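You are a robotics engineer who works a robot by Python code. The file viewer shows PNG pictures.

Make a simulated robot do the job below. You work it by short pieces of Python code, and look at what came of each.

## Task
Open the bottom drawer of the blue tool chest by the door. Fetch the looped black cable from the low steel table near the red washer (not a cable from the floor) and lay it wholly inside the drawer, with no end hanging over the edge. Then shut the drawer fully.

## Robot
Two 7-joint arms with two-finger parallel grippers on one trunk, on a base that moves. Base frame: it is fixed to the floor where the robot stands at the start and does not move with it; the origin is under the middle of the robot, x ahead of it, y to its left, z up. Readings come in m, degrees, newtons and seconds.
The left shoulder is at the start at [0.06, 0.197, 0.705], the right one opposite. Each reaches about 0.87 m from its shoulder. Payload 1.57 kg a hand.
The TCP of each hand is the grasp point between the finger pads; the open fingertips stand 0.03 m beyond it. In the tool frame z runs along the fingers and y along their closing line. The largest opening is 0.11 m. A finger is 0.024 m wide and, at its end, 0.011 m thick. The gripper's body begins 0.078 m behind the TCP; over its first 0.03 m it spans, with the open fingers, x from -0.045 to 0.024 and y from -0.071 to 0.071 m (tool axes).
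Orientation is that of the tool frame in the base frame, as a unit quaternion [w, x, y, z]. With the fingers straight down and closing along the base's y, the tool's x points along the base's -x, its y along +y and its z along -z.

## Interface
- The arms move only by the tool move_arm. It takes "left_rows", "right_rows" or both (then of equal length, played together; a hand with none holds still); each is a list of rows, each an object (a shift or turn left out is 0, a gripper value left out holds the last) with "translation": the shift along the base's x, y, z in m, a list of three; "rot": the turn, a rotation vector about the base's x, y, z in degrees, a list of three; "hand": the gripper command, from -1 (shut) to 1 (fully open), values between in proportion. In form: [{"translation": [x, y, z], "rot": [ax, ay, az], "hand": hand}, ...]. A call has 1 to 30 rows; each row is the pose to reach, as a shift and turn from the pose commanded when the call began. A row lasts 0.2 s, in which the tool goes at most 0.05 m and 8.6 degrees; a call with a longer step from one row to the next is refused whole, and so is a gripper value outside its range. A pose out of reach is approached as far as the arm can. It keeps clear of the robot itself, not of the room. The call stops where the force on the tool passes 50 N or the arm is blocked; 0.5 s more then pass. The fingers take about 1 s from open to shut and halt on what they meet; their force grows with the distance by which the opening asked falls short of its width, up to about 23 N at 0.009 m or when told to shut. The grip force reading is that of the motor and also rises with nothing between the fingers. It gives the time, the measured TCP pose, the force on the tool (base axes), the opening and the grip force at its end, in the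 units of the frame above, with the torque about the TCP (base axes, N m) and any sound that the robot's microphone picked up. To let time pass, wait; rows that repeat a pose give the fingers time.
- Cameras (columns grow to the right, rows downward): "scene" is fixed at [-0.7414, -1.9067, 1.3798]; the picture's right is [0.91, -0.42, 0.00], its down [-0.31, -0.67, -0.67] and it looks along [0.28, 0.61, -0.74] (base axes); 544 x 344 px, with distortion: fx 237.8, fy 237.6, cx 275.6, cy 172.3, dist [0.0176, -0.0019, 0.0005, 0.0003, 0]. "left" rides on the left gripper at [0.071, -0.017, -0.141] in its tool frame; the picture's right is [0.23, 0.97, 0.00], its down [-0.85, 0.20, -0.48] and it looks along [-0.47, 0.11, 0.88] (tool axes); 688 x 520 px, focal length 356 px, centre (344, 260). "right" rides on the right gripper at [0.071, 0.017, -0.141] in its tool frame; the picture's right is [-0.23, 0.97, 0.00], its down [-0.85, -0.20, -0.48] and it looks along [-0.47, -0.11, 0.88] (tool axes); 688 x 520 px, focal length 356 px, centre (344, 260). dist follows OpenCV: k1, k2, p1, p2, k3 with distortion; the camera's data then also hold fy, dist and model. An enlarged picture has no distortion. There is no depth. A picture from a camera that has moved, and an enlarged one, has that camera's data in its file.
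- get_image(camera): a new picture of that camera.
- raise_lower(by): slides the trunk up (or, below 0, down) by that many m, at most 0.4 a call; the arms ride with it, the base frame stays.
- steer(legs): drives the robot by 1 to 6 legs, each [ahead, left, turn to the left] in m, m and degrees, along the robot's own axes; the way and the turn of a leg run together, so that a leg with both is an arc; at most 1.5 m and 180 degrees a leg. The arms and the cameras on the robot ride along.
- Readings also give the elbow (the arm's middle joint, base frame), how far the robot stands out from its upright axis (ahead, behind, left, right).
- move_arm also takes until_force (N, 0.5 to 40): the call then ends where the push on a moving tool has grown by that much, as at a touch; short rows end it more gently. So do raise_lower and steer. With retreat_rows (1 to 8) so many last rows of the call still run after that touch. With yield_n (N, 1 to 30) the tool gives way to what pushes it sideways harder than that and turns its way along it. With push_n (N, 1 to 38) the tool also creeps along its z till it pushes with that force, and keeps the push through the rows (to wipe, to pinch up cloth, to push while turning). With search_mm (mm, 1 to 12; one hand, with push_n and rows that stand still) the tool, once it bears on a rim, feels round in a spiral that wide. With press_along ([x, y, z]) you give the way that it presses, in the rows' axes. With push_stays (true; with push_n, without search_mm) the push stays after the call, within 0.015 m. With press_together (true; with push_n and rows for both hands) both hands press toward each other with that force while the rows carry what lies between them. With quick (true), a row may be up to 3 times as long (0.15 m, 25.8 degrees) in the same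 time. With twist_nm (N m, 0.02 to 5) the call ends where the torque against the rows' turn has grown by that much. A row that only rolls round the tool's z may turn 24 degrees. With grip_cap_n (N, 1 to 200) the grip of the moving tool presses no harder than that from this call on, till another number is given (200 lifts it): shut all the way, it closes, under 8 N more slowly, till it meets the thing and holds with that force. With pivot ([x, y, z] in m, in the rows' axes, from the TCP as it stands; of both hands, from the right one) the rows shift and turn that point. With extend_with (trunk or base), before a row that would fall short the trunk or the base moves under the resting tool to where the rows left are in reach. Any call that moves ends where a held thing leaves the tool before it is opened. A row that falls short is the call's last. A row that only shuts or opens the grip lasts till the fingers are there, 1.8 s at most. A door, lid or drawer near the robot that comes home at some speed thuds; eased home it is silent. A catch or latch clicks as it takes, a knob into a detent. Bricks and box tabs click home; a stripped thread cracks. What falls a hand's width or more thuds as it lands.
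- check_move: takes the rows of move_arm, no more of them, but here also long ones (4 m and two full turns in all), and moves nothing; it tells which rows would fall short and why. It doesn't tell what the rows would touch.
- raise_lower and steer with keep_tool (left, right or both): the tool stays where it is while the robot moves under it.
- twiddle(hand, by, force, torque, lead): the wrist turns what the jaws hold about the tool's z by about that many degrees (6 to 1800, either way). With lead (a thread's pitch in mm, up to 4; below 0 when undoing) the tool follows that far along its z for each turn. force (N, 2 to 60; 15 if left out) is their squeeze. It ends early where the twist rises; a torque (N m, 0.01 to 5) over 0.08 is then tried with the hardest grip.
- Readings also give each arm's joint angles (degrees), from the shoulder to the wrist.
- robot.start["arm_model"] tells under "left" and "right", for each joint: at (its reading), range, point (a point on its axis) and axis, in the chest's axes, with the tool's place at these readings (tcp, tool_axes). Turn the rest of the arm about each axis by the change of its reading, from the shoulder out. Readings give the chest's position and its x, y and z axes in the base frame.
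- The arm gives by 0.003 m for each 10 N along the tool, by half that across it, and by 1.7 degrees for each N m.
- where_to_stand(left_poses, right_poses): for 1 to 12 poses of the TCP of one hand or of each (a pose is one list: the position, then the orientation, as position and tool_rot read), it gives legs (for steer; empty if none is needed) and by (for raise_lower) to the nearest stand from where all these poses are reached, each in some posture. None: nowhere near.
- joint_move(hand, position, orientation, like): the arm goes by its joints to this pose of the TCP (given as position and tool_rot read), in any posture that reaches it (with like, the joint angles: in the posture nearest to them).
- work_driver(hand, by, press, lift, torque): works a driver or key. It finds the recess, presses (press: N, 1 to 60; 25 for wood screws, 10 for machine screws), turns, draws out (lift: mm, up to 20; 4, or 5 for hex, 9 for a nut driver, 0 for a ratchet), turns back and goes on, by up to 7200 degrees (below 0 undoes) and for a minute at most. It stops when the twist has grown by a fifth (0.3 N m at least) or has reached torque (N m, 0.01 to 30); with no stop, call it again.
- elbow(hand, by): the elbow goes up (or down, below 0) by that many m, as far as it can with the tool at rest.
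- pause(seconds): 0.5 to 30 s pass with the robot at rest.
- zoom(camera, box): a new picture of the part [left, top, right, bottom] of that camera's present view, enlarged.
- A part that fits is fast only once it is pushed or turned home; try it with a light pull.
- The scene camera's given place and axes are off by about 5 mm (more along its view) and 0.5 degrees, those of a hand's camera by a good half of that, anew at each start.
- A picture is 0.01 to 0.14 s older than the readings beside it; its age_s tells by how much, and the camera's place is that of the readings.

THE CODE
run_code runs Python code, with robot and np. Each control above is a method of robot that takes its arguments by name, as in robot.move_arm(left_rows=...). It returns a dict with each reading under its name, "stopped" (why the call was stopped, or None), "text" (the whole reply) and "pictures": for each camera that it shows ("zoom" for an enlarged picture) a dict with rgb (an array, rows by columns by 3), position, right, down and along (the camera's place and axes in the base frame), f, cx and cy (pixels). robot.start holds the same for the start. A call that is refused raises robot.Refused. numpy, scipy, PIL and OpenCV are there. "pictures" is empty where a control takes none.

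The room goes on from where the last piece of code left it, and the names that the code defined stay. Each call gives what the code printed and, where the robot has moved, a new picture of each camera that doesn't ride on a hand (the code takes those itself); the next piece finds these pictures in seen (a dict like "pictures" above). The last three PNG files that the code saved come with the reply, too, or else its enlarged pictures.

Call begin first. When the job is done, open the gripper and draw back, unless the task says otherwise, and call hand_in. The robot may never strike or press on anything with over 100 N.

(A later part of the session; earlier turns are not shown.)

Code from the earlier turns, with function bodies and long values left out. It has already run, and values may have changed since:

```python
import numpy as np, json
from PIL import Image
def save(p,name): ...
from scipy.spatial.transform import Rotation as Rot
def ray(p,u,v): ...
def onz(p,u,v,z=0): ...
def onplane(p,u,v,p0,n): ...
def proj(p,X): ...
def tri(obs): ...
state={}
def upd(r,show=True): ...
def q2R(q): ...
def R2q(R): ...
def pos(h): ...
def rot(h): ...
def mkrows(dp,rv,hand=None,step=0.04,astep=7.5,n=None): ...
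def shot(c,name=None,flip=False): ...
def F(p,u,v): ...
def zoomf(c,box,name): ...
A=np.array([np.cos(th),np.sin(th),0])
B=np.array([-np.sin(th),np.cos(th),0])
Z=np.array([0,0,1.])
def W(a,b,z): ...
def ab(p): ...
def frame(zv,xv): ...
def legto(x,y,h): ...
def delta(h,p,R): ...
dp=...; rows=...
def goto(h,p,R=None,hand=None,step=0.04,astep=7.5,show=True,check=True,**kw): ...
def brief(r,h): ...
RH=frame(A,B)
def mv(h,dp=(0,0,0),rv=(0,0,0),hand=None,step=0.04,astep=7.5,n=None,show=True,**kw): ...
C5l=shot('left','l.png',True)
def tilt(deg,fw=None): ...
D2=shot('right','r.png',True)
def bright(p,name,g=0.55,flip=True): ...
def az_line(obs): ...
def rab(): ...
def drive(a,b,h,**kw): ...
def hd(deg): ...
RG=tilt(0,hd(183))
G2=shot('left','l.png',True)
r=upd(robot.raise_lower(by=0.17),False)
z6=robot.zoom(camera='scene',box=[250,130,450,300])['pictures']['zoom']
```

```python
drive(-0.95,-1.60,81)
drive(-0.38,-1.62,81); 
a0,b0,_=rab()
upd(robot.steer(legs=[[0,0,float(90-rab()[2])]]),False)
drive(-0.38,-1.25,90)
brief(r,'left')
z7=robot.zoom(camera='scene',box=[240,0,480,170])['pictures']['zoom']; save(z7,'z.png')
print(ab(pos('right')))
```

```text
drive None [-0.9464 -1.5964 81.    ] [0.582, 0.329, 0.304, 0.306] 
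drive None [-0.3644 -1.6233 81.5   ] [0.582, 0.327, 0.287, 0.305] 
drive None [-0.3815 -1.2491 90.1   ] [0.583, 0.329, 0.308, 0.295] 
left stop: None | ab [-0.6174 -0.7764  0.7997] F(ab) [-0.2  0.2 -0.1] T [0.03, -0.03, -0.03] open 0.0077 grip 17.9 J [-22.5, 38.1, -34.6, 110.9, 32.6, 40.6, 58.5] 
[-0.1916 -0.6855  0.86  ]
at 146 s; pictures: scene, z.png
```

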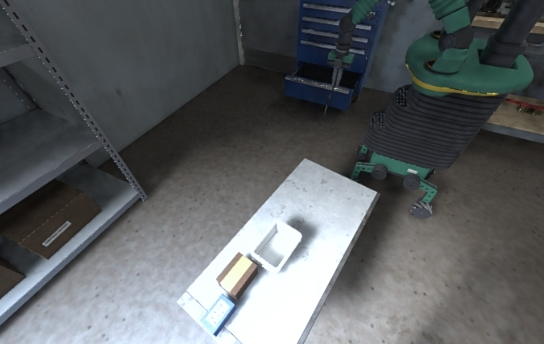

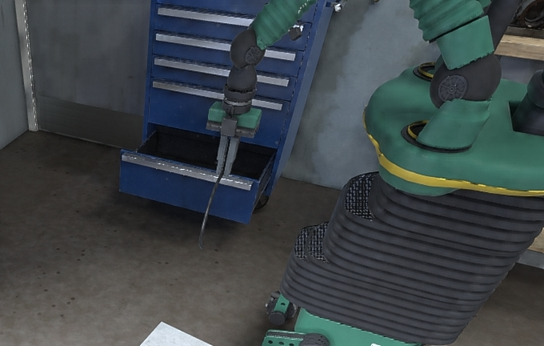

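```python
drive(-0.37,-0.56,90)
upd(robot.steer(legs=[[0,0,-45.0]]),False); print(state['stopped'],rab())
z7=robot.zoom(camera='scene',box=[220,0,400,130])['pictures']['zoom']; save(z7,'z.png')
r=upd(robot.steer(legs=[[0,0,float(0-rab()[2])]]),False); print(state['stopped'],rab())
brief(r,'left'); brief(r,'right'); print(state['chest position'],state['trunk travel left (down, up)'])
z8=robot.zoom(camera='scene',box=[250,0,400,120])['pictures']['zoom']; save(z8,'z2.png')
```

```text
drive None [-0.3712 -0.5553 90.2   ] [0.581, 0.328, 0.308, 0.296] 
None [-0.3689 -0.5621 45.1   ]
None [-0.3697 -0.5617 -0.2   ]
left stop: None | ab [ 0.1016 -0.329   0.7998] F(ab) [ 0.3 -0.5 -0.7] T [0.04, 0.01, 0.01] open 0.0077 grip 17.1 J [-22.6, 38.1, -34.7, 110.9, 32.5, 40.6, 58.6] 
right stop: None | ab [ 0.1887 -0.754   0.8591] F(ab) [ 1.2 -0.3 -0.1] T [0.0, -0.01, 0.03] open 0.1099 grip 0.1 J [-1.6, 27.8, -0.8, 108.8, 0.3, 23.4, 0.9] 
[0.0666, -0.668, 1.0305] [-0.528, 0.462]
at 155 s; pictures: scene, z.png, z2.png
```

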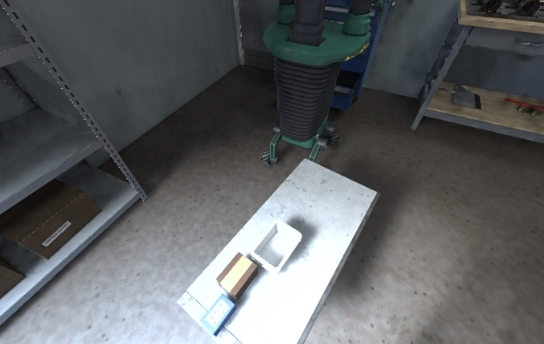

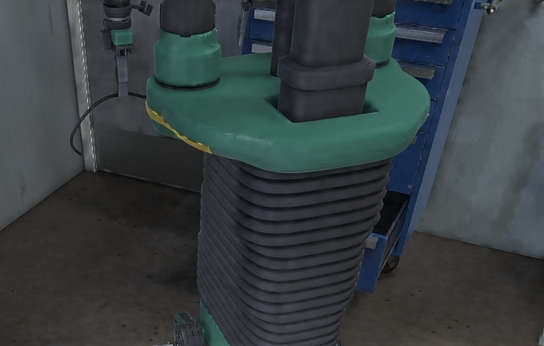

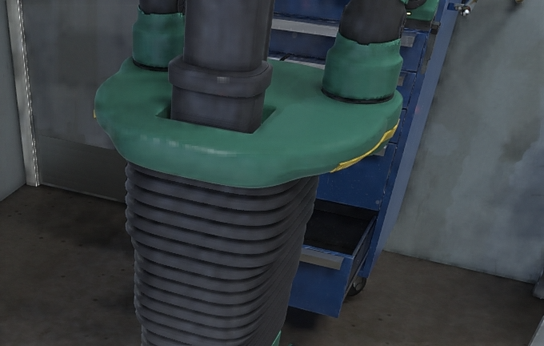

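```python
goto('right',W(0.12,-0.86,1.0),tilt(25,hd(65)))
print(ab(state['right_elbow']))
H1=shot('right'); bright(H1,'r.png',0.7)
H1l=shot('left'); bright(H1l,'l.png',0.7)
```

```text
right stop: None | ab [ 0.1186 -0.8605  1.0008] F(ab) [ 0.  -0.8  0.1] T [-0.04, -0.01, -0.01] open 0.1099 grip 0.1 J [50.5, 21.0, 30.1, 94.9, 16.5, 66.4, -94.3] 
[-0.207  -0.8562  1.3117]
at 158 s; pictures: scene, r.png, l.png
```

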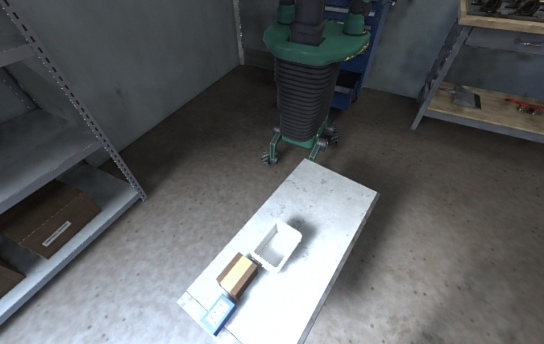

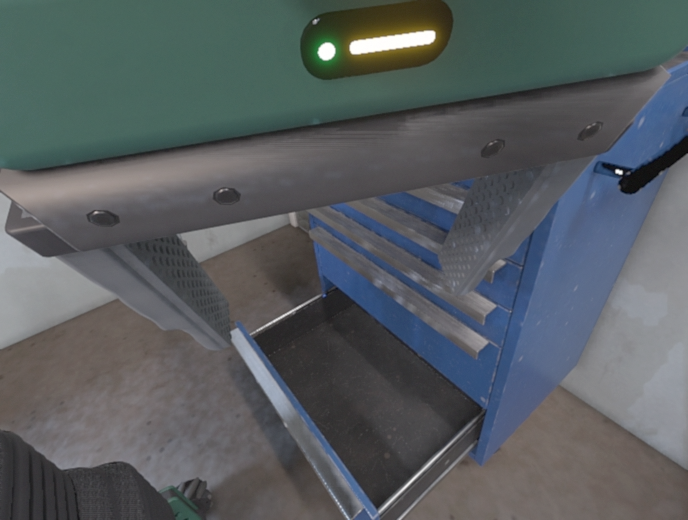

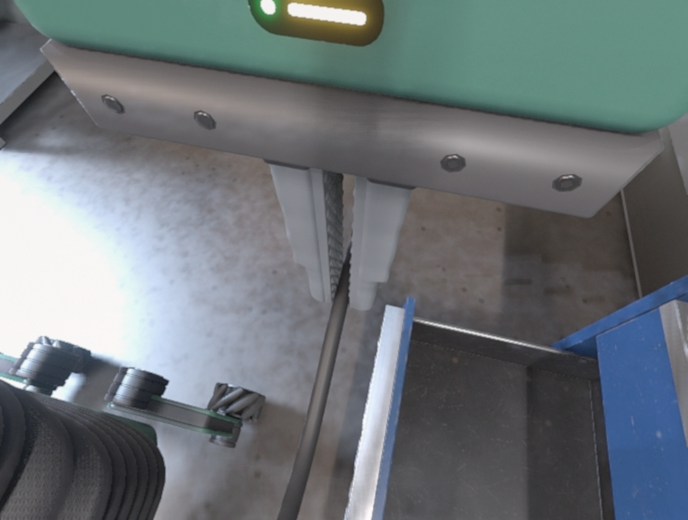

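```python
drive(-0.29,-0.58,0)
RP=tilt(0,hd(90))
goto('left',W(0.30,-0.43,0.80),RP,step=0.02)
r=upd(robot.raise_lower(by=-0.20),False); brief(r,'left'); brief(r,'right')
H2=shot('right'); bright(H2,'r.png',0.7)
H2l=shot('left'); bright(H2l,'l.png',0.7)
```

```text
drive None [-0.2934 -0.5808 -0.3   ] [0.559, 0.322, 0.297, 0.454] 
left stop: None | ab [ 0.2994 -0.429   0.7977] F(ab) [ 0.8 -0.6 -0.5] T [0.03, -0.01, 0.01] open 0.0077 grip 17.6 J [-24.1, 55.3, -32.7, 76.5, 32.2, 57.2, 75.6] 
left stop: None | ab [ 0.3006 -0.4276  0.5981] F(ab) [-0.4 -0.5 -0.5] T [-0.02, 0.02, 0.04] open 0.0077 grip 17.1 J [-24.4, 55.5, -33.4, 76.4, 32.8, 57.4, 75.2] 
right stop: None | ab [ 0.1992 -0.8776  0.8036] F(ab) [-0.4  0.  -0.3] T [0.0, 0.01, 0.01] open 0.1099 grip 0.1 J [50.4, 21.0, 30.1, 94.7, 16.1, 66.6, -93.8]
at 165 s; pictures: scene, r.png, l.png
```

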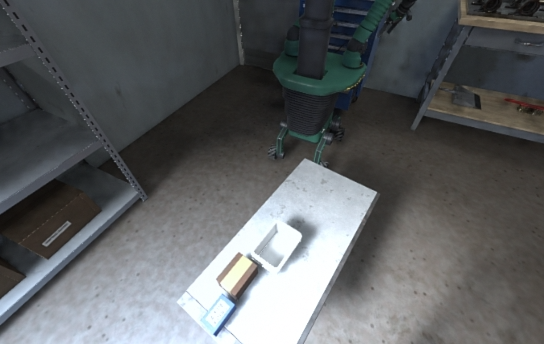

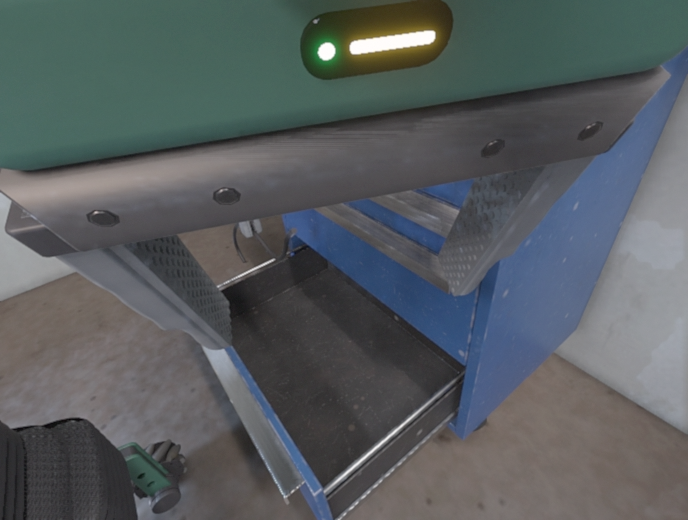

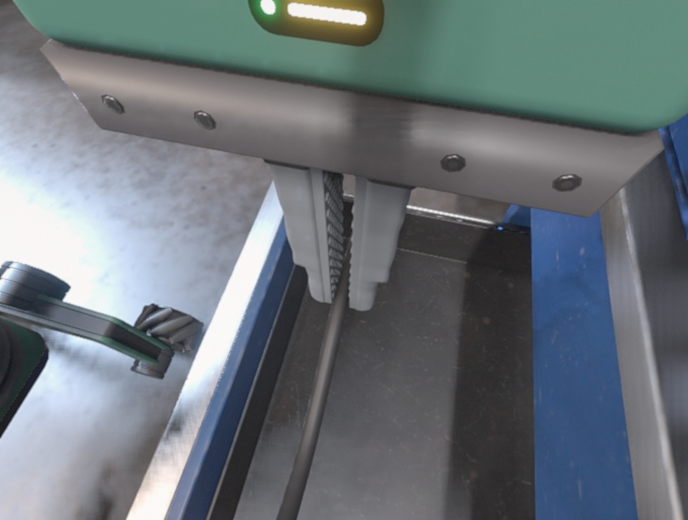

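```python
goto('right',W(0.17,-0.85,0.76),tilt(42,hd(72)))
H3=shot('right'); bright(H3,'r.png',0.7)
z=zoomf('right',[190,200,450,420],'z.png'); bright(z,'z.png',0.7)
print(proj(H3,pos('left')))
```

```text
right stop: None | ab [ 0.1699 -0.8532  0.7579] F(ab) [-0.5 -0.2  0.1] T [-0.01, -0.03, -0.03] open 0.1099 grip 0.0 J [60.9, 26.7, 34.7, 105.2, 29.6, 64.0, -116.5] 
[375.1257 254.1492]
at 167 s; pictures: scene, r.png, z.png
```

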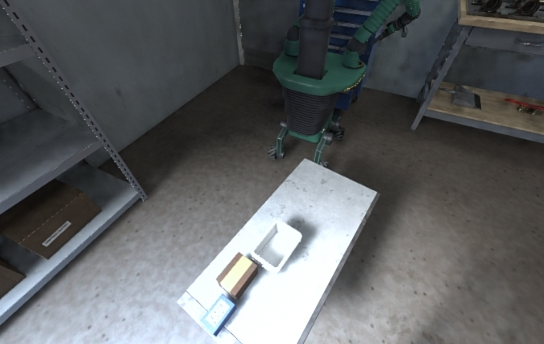

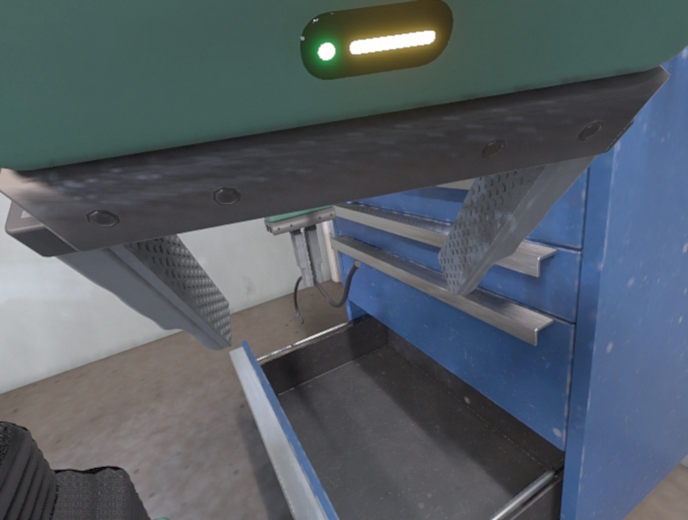

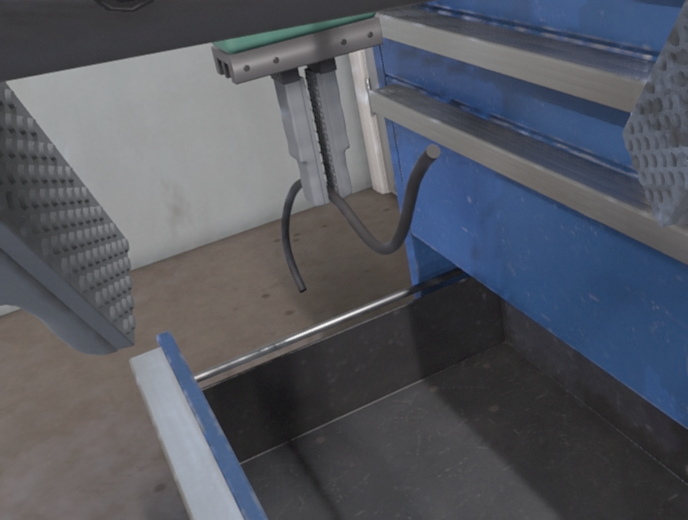

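```python
H3z=z
for n,o in dict(near=[F(H3z,433,152),F(H2,293,232)],far=[F(H3z,303,290),F(H2,243,262)]).items():
    X,e=tri(o); print(n,ab(X),e)
# far end from the scene zoom taken at heading 45
c=W(-0.3689,-0.5621,0); f=hd(45.1); l=np.cross(Z,f); tcp=c+f*0.471+l*0.234+Z*0.8
print(proj(z7,tcp))
for uv in [(122,96),(72,135),(82,154)]:
    X=onplane(z7,*uv,tcp,f); d=X-tcp; print(d@f,d@l,d[2])
im=H2['rgb'][::-1,::-1][200:290,210:330]; Image.fromarray((255*(im/255.)**0.7).astype(np.uint8)).resize((840,630),Image.BICUBIC).save('z.png')
```

```text
near [ 0.2984 -0.604   0.6483] [0.0015745607483363133, 0.0015745607483361385]
far [ 0.3039 -0.2642  0.4059] [0.0012989774665407667, 0.0012989774665406648]
[117.0107  87.1776]
1.2860461329172695e-16 -0.011963435418537342 -0.022290957418729773
-4.040603886712793e-17 0.13234498217841484 -0.10245857910170386
1.330513834361799e-16 0.11112672369399558 -0.1548954898749132
at 167 s; pictures: z.png
```

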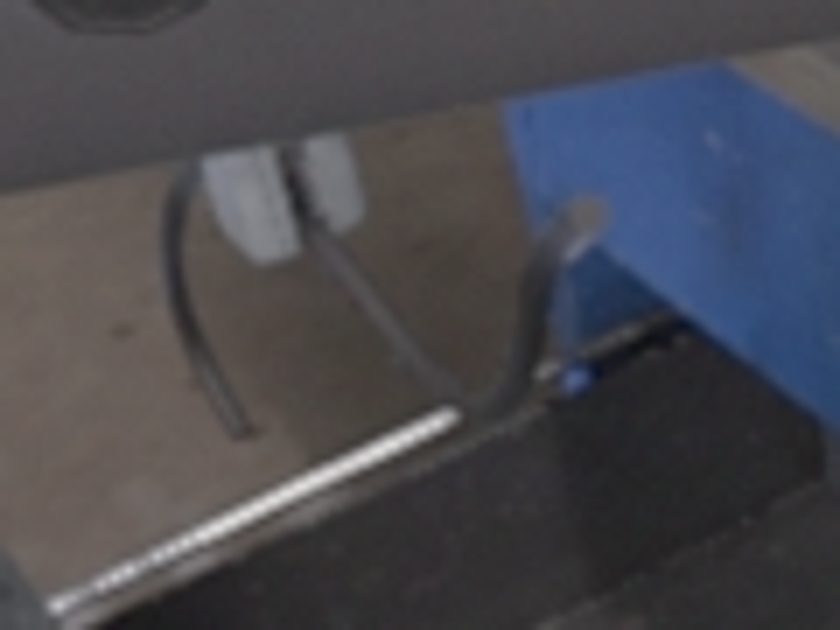

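```python
def lean(deg): return Rot.from_rotvec(-B*deg,degrees=True)*RP
print(ab(lean(12).apply([0,0,1])))
goto('left',W(0.35,-0.445,0.598),lean(12),step=0.01,astep=3)
r=upd(robot.raise_lower(by=-0.17,until_force=6),False); brief(r,'left'); brief(r,'right')
H4=shot('right'); bright(H4,'r.png',0.7)
H4l=shot('left'); bright(H4l,'l.png',0.7)
```

```text
[ 0.2079 -0.     -0.9781]
left stop: None | ab [ 0.3497 -0.4446  0.5977] F(ab) [-0.1 -0.1 -0.7] T [-0.02, -0.02, -0.03] open 0.0077 grip 17.0 J [-25.8, 56.3, -32.6, 75.4, 35.4, 45.8, 75.8] 
left stop: None | ab [ 0.3497 -0.4438  0.428 ] F(ab) [-0.4 -0.   0.1] T [0.01, 0.02, 0.01] open 0.0077 grip 17.4 J [-25.6, 56.5, -32.2, 75.5, 35.3, 45.4, 75.8] 
right stop: None | ab [ 0.1692 -0.8521  0.5885] F(ab) [-0.  -0.2  0.8] T [-0.03, 0.0, 0.01] open 0.1099 grip 0.0 J [60.9, 27.0, 34.5, 105.4, 29.6, 63.7, -116.8]
at 180 s; pictures: scene, r.png, l.png
```

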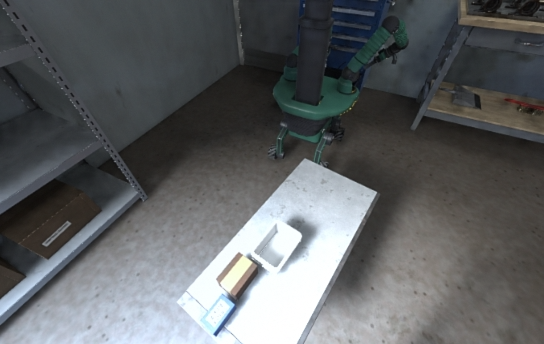

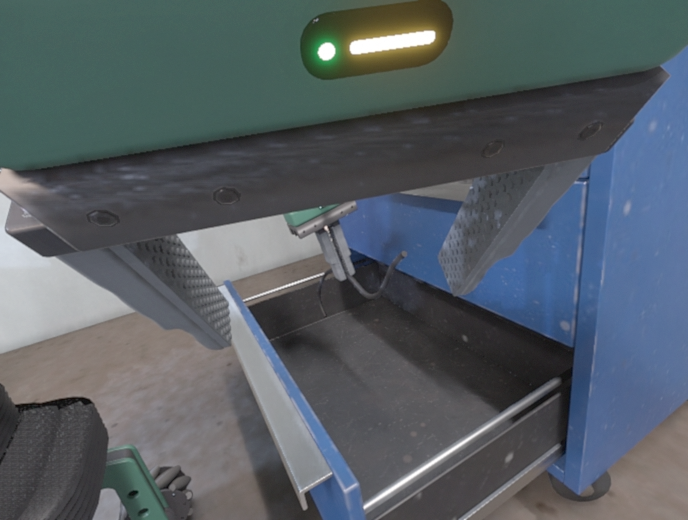

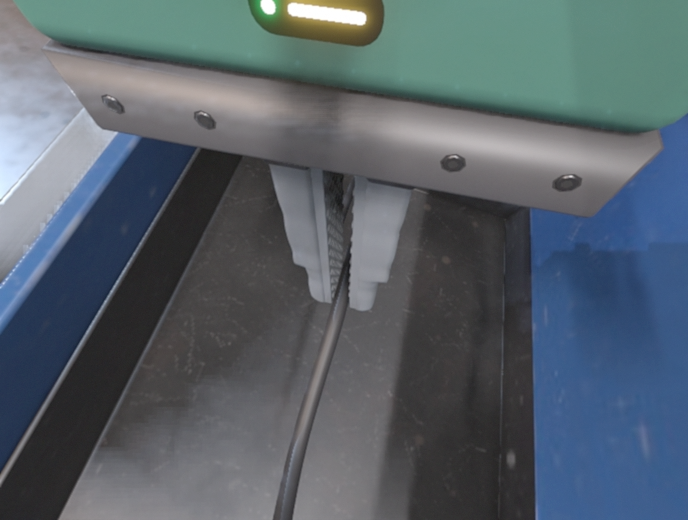

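```python
mv('left',-Z*0.04,step=0.005,until_force=5)
z=zoomf('right',[230,190,450,380],'z.png'); bright(z,'z.png',0.6)
mv('left',-Z*0.05-A*0.045,step=0.005,until_force=5)
z=zoomf('right',[230,190,450,380],'z2.png'); bright(z,'z2.png',0.6)
H5l=shot('left'); bright(H5l,'l.png',0.7)
```

```text
left stop: None | ab [ 0.3498 -0.4438  0.3878] F(ab) [-0.4  0.3 -0.6] T [-0.01, 0.01, 0.03] open 0.0077 grip 17.3 J [-24.3, 60.6, -30.1, 74.9, 36.8, 41.5, 74.8] 
left stop: None | ab [ 0.3047 -0.4452  0.3375] F(ab) [-0.1 -0.6 -1.8] T [0.03, -0.02, 0.0] open 0.0077 grip 17.2 J [-24.2, 59.7, -24.7, 87.5, 40.2, 29.1, 69.1]
at 185 s; pictures: scene, z.png, z2.png, l.png
```

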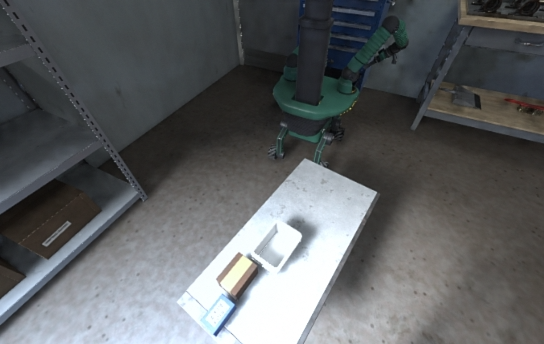

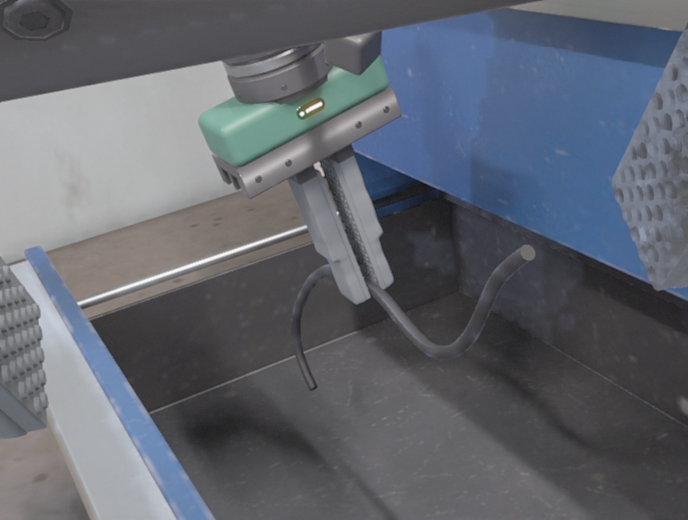

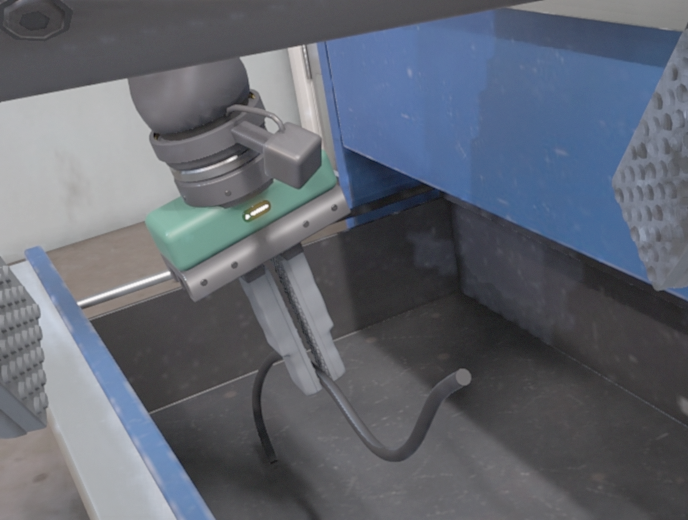

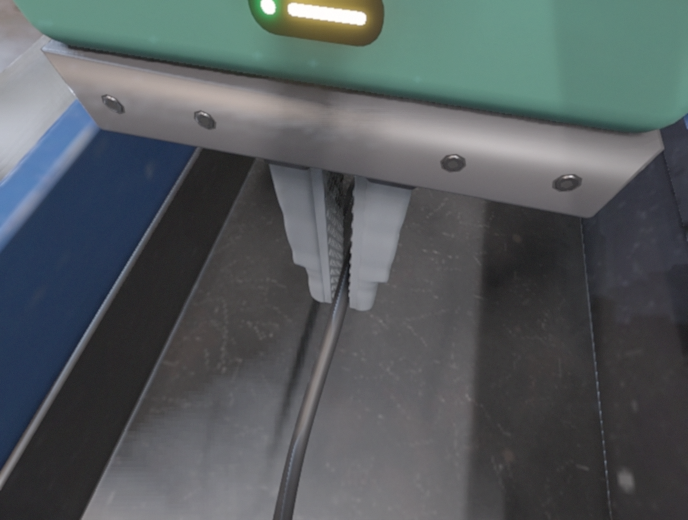

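```python
H5z=z
X,e=tri([F(H5z,463,293),F(H3z,507,340),F(C5l,357,451),F(H2,327,266)]); print('corner',ab(X),e)
print(az_line([F(H5l,583,220),F(H5l,608,500),F(C5l,357,451),F(C5l,560,500),F(D2,232,302),F(D2,437,260),F(H4l,501,250),F(H4l,498,500)]))
for a in (0.30,0.31,0.32): print(ab(onplane(*F(H5z,274,462),W(a,0,0),A)))
for zz in (0.16,0.18,0.2): print(ab(onz(*F(H5z,274,462),zz)))
```

```text
corner [ 0.5856 -0.1687  0.1731] [0.0067304563396369905, 0.002211545510614798, 0.002603815344642524, 0.010650001523339298]
[0.5815 0.1741]
[ 0.3    -0.3252  0.1738]
[ 0.31   -0.2907  0.1493]
[ 0.32   -0.2561  0.1249]
[ 0.3056 -0.3057  0.16  ]
[ 0.2975 -0.3339  0.18  ]
[ 0.2893 -0.3621  0.2   ]
at 185 s; pictures: none, as the robot has not moved
```

```python
mv('left',Z*0.015,step=0.005)
mv('left',A*0.075,step=0.008,until_force=5)
mv('left',-Z*0.027,step=0.004,until_force=4)
z=zoomf('right',[230,190,450,400],'z.png'); bright(z,'z.png',0.6)
mv('left',-Z*0.035-A*0.06,step=0.005,until_force=5)
z=zoomf('right',[230,190,450,400],'z2.png'); bright(z,'z2.png',0.6)
H6l=shot('left'); bright(H6l,'l.png',0.7)
```

```text
left stop: None | ab [ 0.3043 -0.4434  0.3537] F(ab) [ 0.  -0.3 -0.1] T [0.04, -0.01, -0.01] open 0.0077 grip 17.0 J [-24.9, 57.7, -25.7, 88.4, 39.4, 30.4, 69.5] 
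left stop: None | ab [ 0.3786 -0.4447  0.3543] F(ab) [-0.5 -0.9  0.3] T [-0.01, 0.05, 0.02] open 0.0077 grip 17.3 J [-20.9, 69.8, -29.2, 62.1, 36.4, 44.2, 77.9] 
left stop: None | ab [ 0.3792 -0.4443  0.3272] F(ab) [ 0.3 -0.8  0.4] T [0.01, -0.02, -0.03] open 0.0077 grip 17.9 J [-20.1, 73.3, -28.3, 59.9, 36.9, 42.5, 78.1] 
left stop: None | ab [ 0.3202 -0.4452  0.2921] F(ab) [ 0.7 -0.3 -1.4] T [0.01, 0.02, 0.02] open 0.0077 grip 17.8 J [-22.3, 67.5, -23.4, 80.0, 41.3, 28.4, 69.6]
at 195 s; pictures: scene, z.png, z2.png, l.png
```

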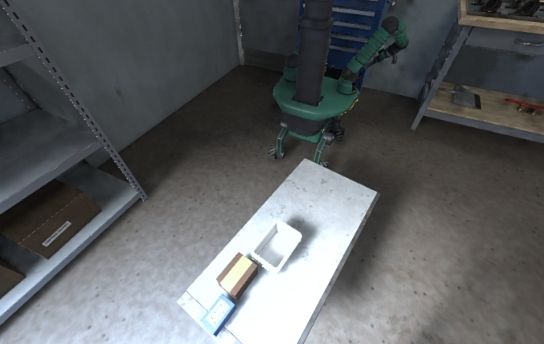

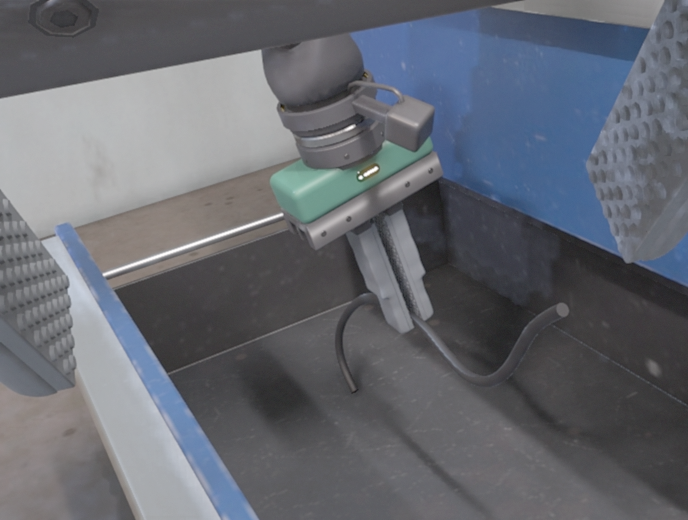

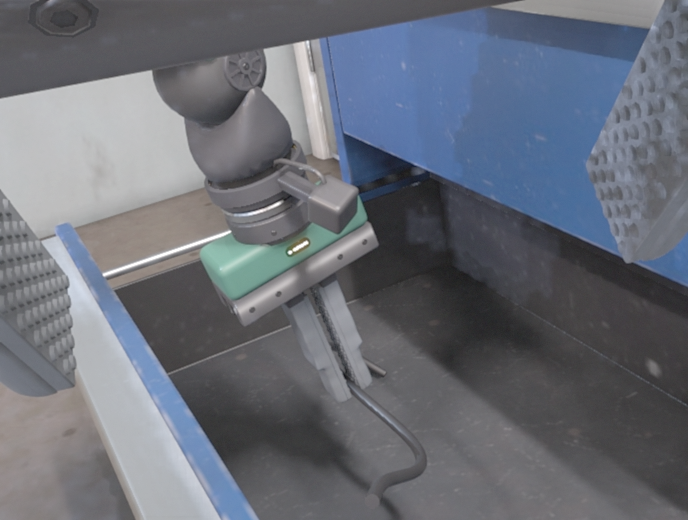

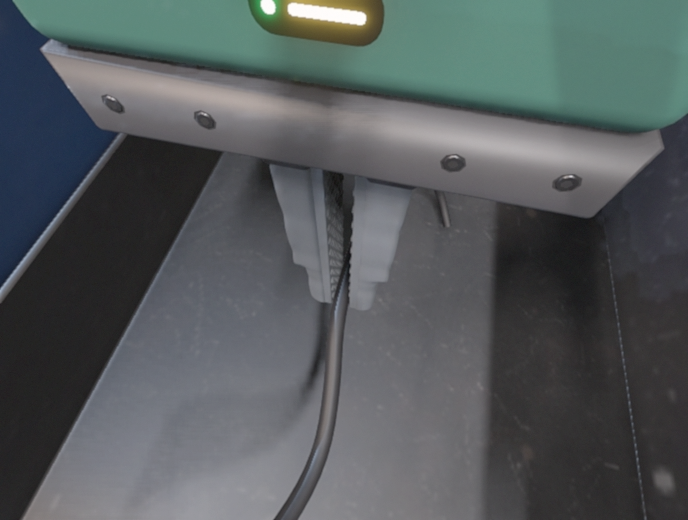

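```python
mv('left',-Z*0.06,step=0.005,until_force=4)
if state['stopped'] is None: mv('left',-Z*0.035,step=0.002,until_force=3)
H7=shot('right'); bright(H7,'r.png',0.6)
H7l=shot('left'); bright(H7l,'l.png',0.7)
```

```text
left stop: None | ab [ 0.3198 -0.4448  0.2327] F(ab) [ 0.2 -0.5 -0.5] T [0.0, 0.02, -0.02] open 0.0078 grip 17.0 J [-20.2, 76.2, -21.0, 73.8, 42.5, 25.1, 69.4] 
left stop: None | ab [ 0.3196 -0.4442  0.1967] F(ab) [-0.2  0.2  0.1] T [-0.03, 0.0, 0.0] open 0.0078 grip 17.4 J [-19.3, 82.0, -20.2, 68.5, 42.8, 24.2, 70.1]
at 202 s; pictures: scene, r.png, l.png
```

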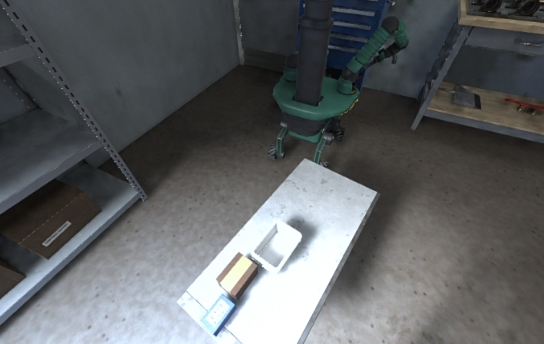

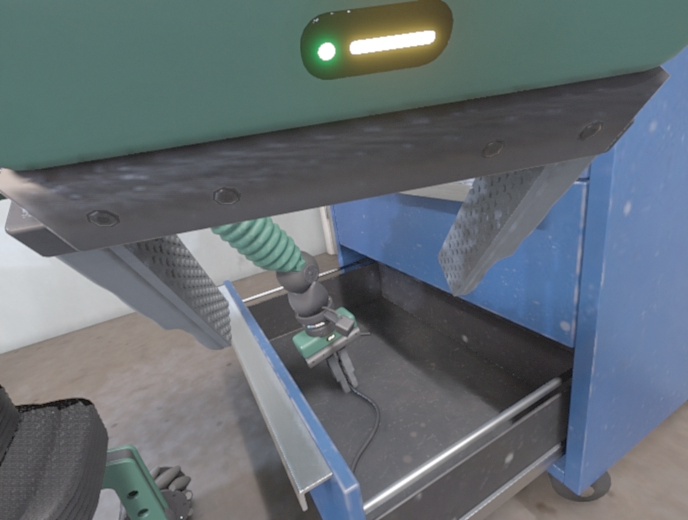

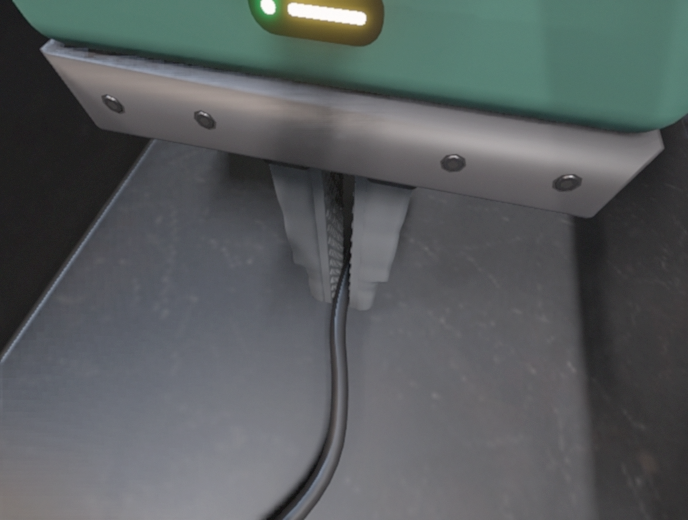

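```python
mv('left',-Z*0.012,step=0.0015,until_force=2.5)
mv('left',Z*0.004,step=0.002)
mv('left',hand=-0.45); mv('left',hand=-0.45,n=2)
mv('left',Z*0.06,step=0.01)
H8l=shot('left'); bright(H8l,'l.png',0.7)
mv('left',Z*0.2-A*0.02,step=0.025)
H9l=shot('left'); bright(H9l,'l2.png',0.7)
H9=shot('right'); bright(H9,'r.png',0.6)
```

```text
left stop: stopped in row 4 (left hand): the force on the tool changed by as much as was asked; the commanded pose now lies on the row's line, as far along as the tool got | ab [ 0.3198 -0.4443  0.1933] F(ab) [-0.4 -0.3 -0.1] T [-0.02, 0.03, 0.0] open 0.0078 grip 17.4 J [-19.2, 82.7, -20.2, 67.8, 42.8, 24.1, 70.2] ["stopped in row 4 (left hand): the force on the tool changed by as much as was asked; the commanded pose now lies on the row's line, as far along as the tool got"]
left stop: None | ab [ 0.3199 -0.4458  0.1952] F(ab) [ 0.3 -0.5 -0.8] T [0.0, -0.01, 0.0] open 0.0078 grip 17.8 J [-19.2, 82.3, -20.3, 68.1, 42.7, 24.3, 70.2] 
left stop: None | ab [ 0.3203 -0.4459  0.1957] F(ab) [ 0.5 -0.4 -0.3] T [-0.03, -0.01, -0.01] open 0.0306 grip 0.0 J [-19.1, 82.3, -20.3, 68.0, 42.5, 24.4, 69.9] 
left stop: None | ab [ 0.3203 -0.4459  0.1957] F(ab) [0.4 0.6 0.2] T [0.01, 0.0, 0.02] open 0.0306 grip 0.0 J [-19.1, 82.3, -20.2, 68.0, 42.5, 24.4, 69.9] 
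left stop: None | ab [ 0.3196 -0.4458  0.2561] F(ab) [-0.9 -0.5  0. ] T [-0.01, -0.03, 0.0] open 0.0306 grip 0.1 J [-20.7, 72.6, -21.4, 76.2, 41.3, 26.3, 69.4] 
left stop: None | ab [ 0.2993 -0.4421  0.4556] F(ab) [ 0.1  0.3 -0.2] T [0.02, 0.04, 0.0] open 0.0306 grip 0.1 J [-29.5, 45.0, -32.3, 91.1, 32.3, 40.6, 74.7]
at 209 s; pictures: scene, l.png, l2.png, r.png
```

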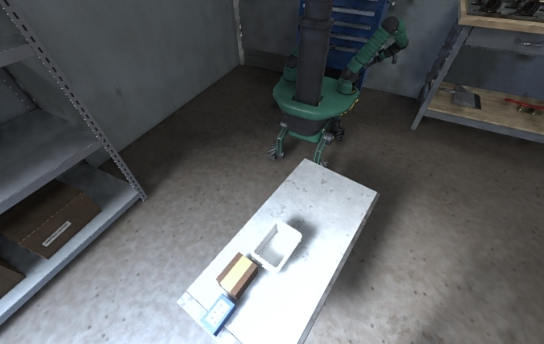

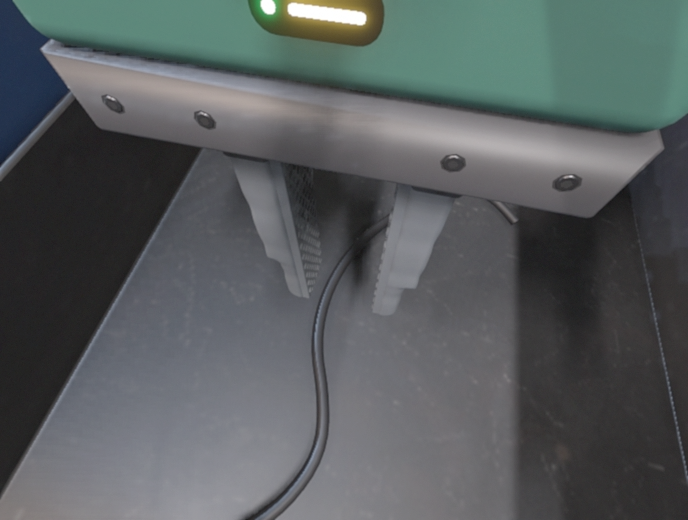

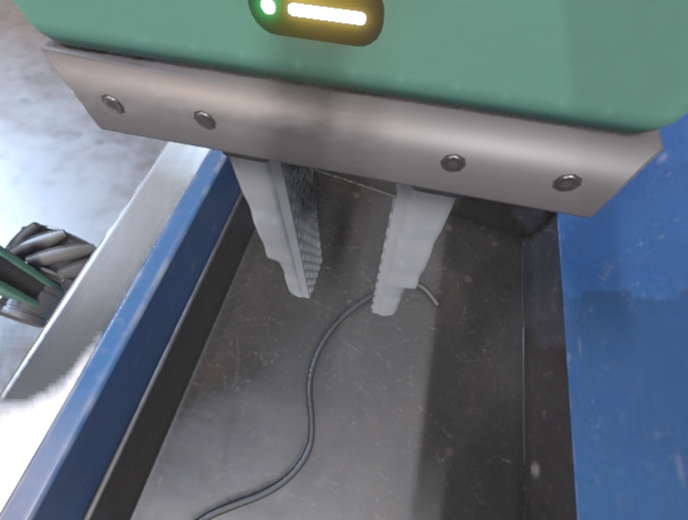

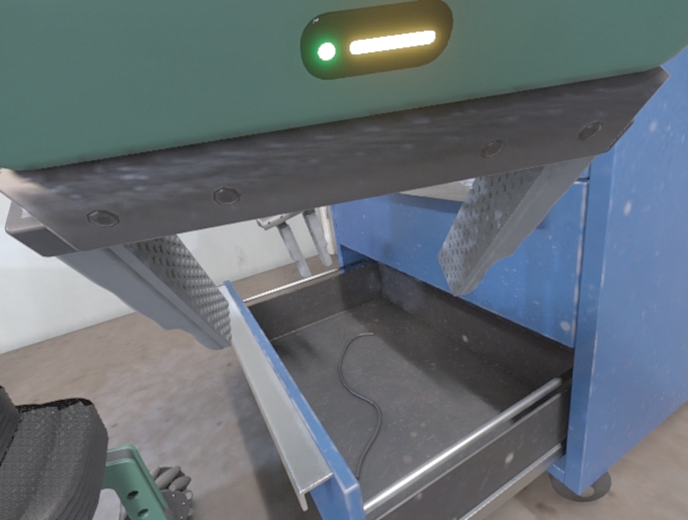

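```python
goto('left',W(0.25,-0.52,0.58),lean(8),hand=1,step=0.025)
H10=shot('left'); bright(H10,'l.png',0.65)
```

```text
left stop: None | ab [ 0.2491 -0.5217  0.5808] F(ab) [ 0.5  0.3 -0.1] T [0.02, -0.02, -0.02] open 0.1098 grip 0.1 J [-32.8, 28.3, -21.5, 88.2, 9.4, 57.6, 100.1]
at 211 s; pictures: scene, l.png
```

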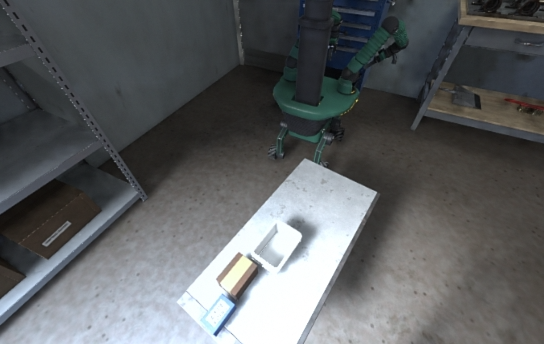

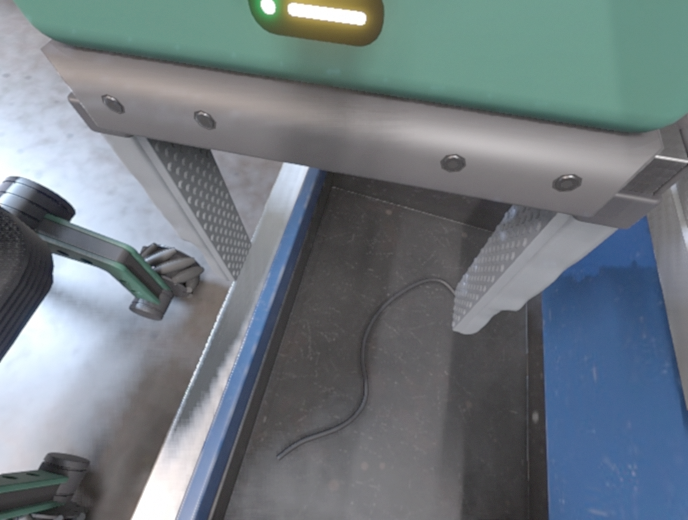

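```python
drive(-0.41,-0.58,0)
goto('left',W(0.06,-0.30,0.64),tilt(20,hd(20)))
goto('left',W(0.06,-0.28,0.66),tilt(40,hd(-25)))
goto('right',W(0.08,-0.79,0.62),tilt(45,hd(0)))
drive(-0.41,-0.255,0)
print(ab(pos('right')),ab(pos('left')),state['chest position'])
```

```text
drive None [-0.4092 -0.5825 -0.2   ] [0.612, 0.324, 0.298, 0.49] 
left stop: None | ab [ 0.059  -0.2995  0.6398] F(ab) [ 0.4 -0.2  0.3] T [-0.02, 0.04, 0.02] open 0.1098 grip 0.0 J [-13.6, 0.8, -23.5, 115.0, -4.0, 44.7, 12.5] 
left stop: None | ab [ 0.0613 -0.2805  0.6602] F(ab) [-0.   0.4 -0.1] T [-0.01, 0.04, 0.04] open 0.1098 grip 0.1 J [-10.3, -1.6, -42.0, 121.8, 47.2, 45.3, -86.8] 
right stop: None | ab [ 0.0793 -0.7881  0.6209] F(ab) [0.2 0.9 0. ] T [-0.01, -0.05, -0.01] open 0.1099 grip 0.1 J [42.4, -8.1, 37.4, 138.2, 67.4, 7.9, -67.7] 
drive None [-0.4095 -0.2489  0.1   ] [0.522, 0.325, 0.423, 0.296] 
[ 0.0773 -0.4601  0.6211] [0.0569 0.0484 0.6588] [-0.1626, -0.4537, 0.6605]
at 223 s; pictures: scene
```

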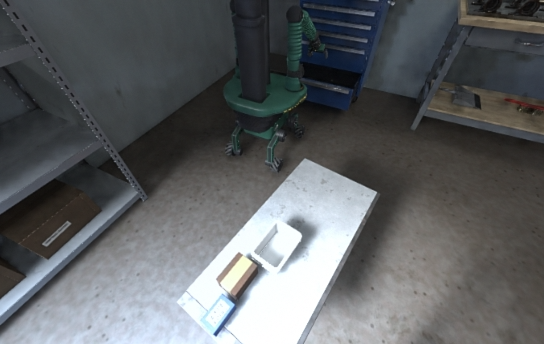

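```python
r=upd(robot.joint_move(hand='right',position=W(0.09,-0.448,0.56).tolist(),orientation=R2q(RH),like=[-7,50,-5,138,5,-100,96]),False); brief(r,'right')
mv('right',hand=0.1)
r=upd(robot.raise_lower(by=-0.125),False); brief(r,'right')
dp=W(0.09,-0.448,0.3375)-pos('right')
rows=mkrows(dp,[0,0,0])+[{'translation':(dp+A*d).tolist()} for d in np.arange(0.04,0.381,0.034)]
print(robot.check_move(right_rows=rows)['text'])
K1=shot('left'); bright(K1,'l.png',0.8)
```

```text
Traceback (most recent call last):
  File "code47", line 2, in <module>
    r=upd(robot.joint_move(hand='right',position=W(0.09,-0.448,0.56).tolist(),orientation=R2q(RH),like=[-7,50,-5,138,5,-100,96]),False); brief(r,'right')
          ~~~~~~~~~~~~~~~~^^^^^^^^^^^^^^^^^^^^^^^^^^^^^^^^^^^^^^^^^^^^^^^^^^^^^^^^^^^^^^^^^^^^^^^^^^^^^^^^^^^^^^^^^^^^^^^^^^^^^^
Refused: it found no way there; nothing moved
at 223 s; pictures: scene
```

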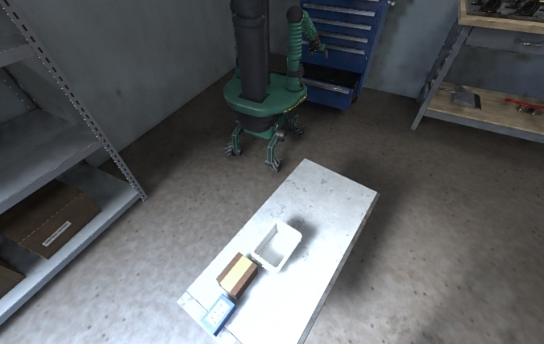

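```python
r=upd(robot.joint_move(hand='right',position=W(0.19,-0.448,0.55).tolist(),orientation=R2q(RH),like=[-7,50,-5,130,5,-90,96]),False); brief(r,'right')
mv('right',hand=0.1)
goto('right',W(0.09,-0.448,0.465),RH,step=0.02)
K1=shot('left'); bright(K1,'l.png',0.8)
```

```text
right stop: None | ab [ 0.1896 -0.4485  0.5508] F(ab) [ 0.7 -1.2  0.3] T [-0.03, 0.02, -0.02] open 0.1099 grip 0.1 J [-8.5, 44.9, -8.6, 132.2, 2.3, -86.5, 95.9] 
right stop: None | ab [ 0.1897 -0.4484  0.5508] F(ab) [-0.9 -0.8  0.6] T [0.01, 0.01, 0.02] open 0.0604 grip 0.1 J [-8.5, 44.8, -8.5, 132.2, 2.3, -86.3, 95.8] 
right stop: None | ab [ 0.09   -0.4461  0.4627] F(ab) [0.1 0.2 0.3] T [0.0, 0.0, -0.06] open 0.0604 grip 0.1 J [-7.6, 65.5, -5.2, 140.0, 5.9, -115.1, 97.3]
at 230 s; pictures: scene, l.png
```

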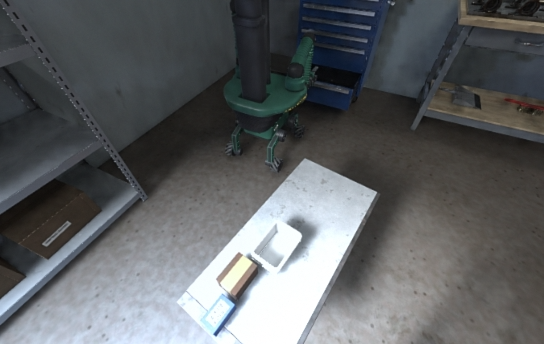

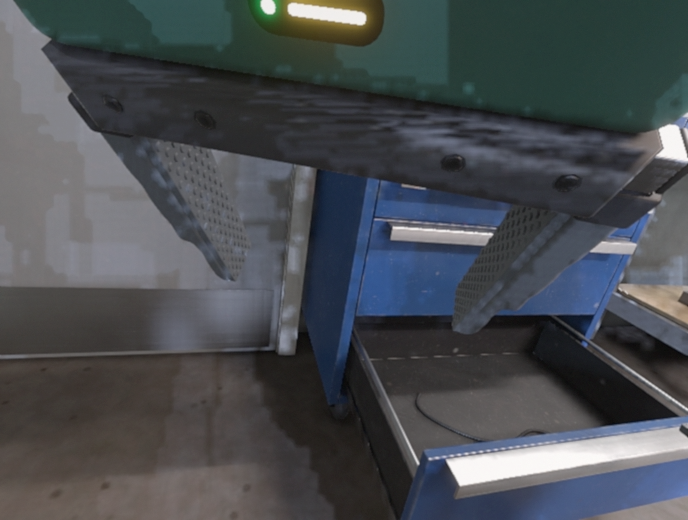

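```python
print(ab(onz(*F(K1,459,487),0.35)))
r=upd(robot.raise_lower(by=float(0.3375-pos('right')[2]),until_force=6),False); brief(r,'right')
print(robot.check_move(right_rows=mkrows(A*0.375,[0,0,0],step=0.025))['text'])
K2=shot('right','r.png'); K2l=shot('left'); bright(K2l,'l.png',0.8)
```

```text
[ 0.1433 -0.1597  0.35  ]
right stop: None | ab [ 0.0891 -0.4461  0.3391] F(ab) [-0.6  0.2 -0.9] T [0.0, -0.02, 0.04] open 0.0604 grip 0.2 J [-7.6, 66.2, -5.1, 139.5, 6.1, -115.2, 97.3] 
every row is in reach
at 238 s; pictures: scene, r.png, l.png
```

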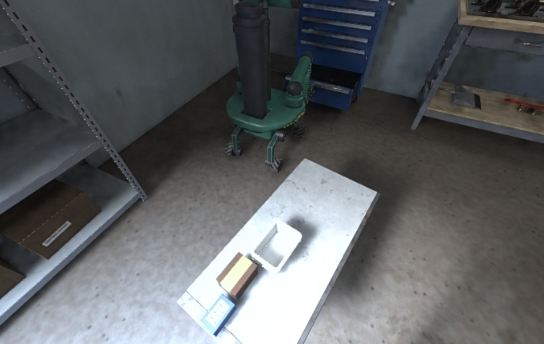

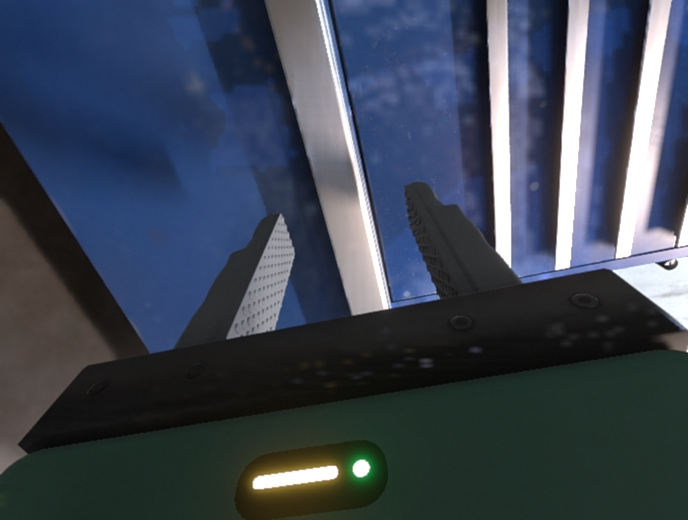

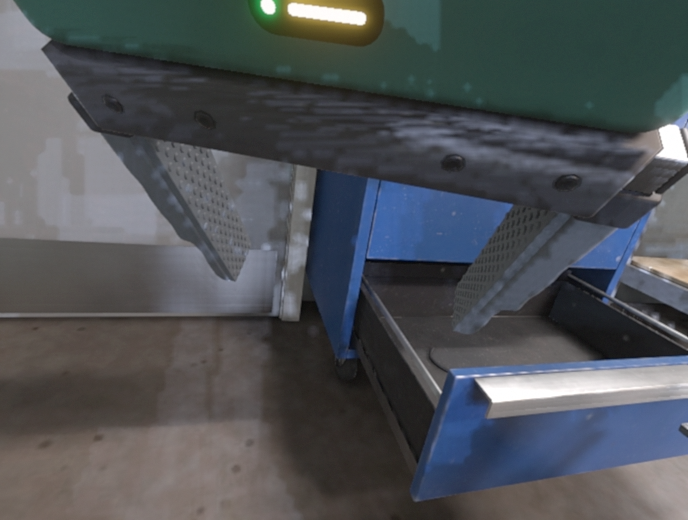

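```python
goto('right',W(0.132,-0.447,0.337),RH,step=0.008,until_force=4)
mv('right',hand=-1); mv('right',hand=-1,n=2)
K3=shot('right','r0.png')
mv('right',A*0.28,step=0.01,until_force=14,yield_n=5)
K4=shot('right','r.png'); K4l=shot('left'); bright(K4l,'l.png',0.8)
```

```text
right stop: None | ab [ 0.134  -0.4486  0.3358] F(ab) [-0.2 -0.7  0.6] T [-0.01, 0.0, 0.02] open 0.0604 grip 0.0 J [-7.0, 64.2, -5.7, 132.5, 4.7, -106.4, 96.5] 
right stop: None | ab [ 0.1336 -0.4487  0.3359] F(ab) [-0.5 -0.8  1. ] T [0.11, -0.02, 0.01] open 0.0236 grip 23.4 J [-7.0, 64.2, -5.7, 132.5, 4.6, -106.4, 96.5] 
right stop: None | ab [ 0.1336 -0.4487  0.3359] F(ab) [-0.6  0.6  1.9] T [0.23, -0.23, 0.0] open 0.0236 grip 22.8 J [-7.0, 64.2, -5.7, 132.6, 4.6, -106.4, 96.5] 
right stop: None | ab [ 0.4133 -0.4493  0.3373] F(ab) [-2.8 -2.1  2.2] T [0.0, 0.0, -0.11] open 0.0236 grip 23.3 J [-2.4, 78.2, -4.0, 66.3, 1.9, -54.6, 92.8]
at 253 s; pictures: scene, r0.png, r.png, l.png
```

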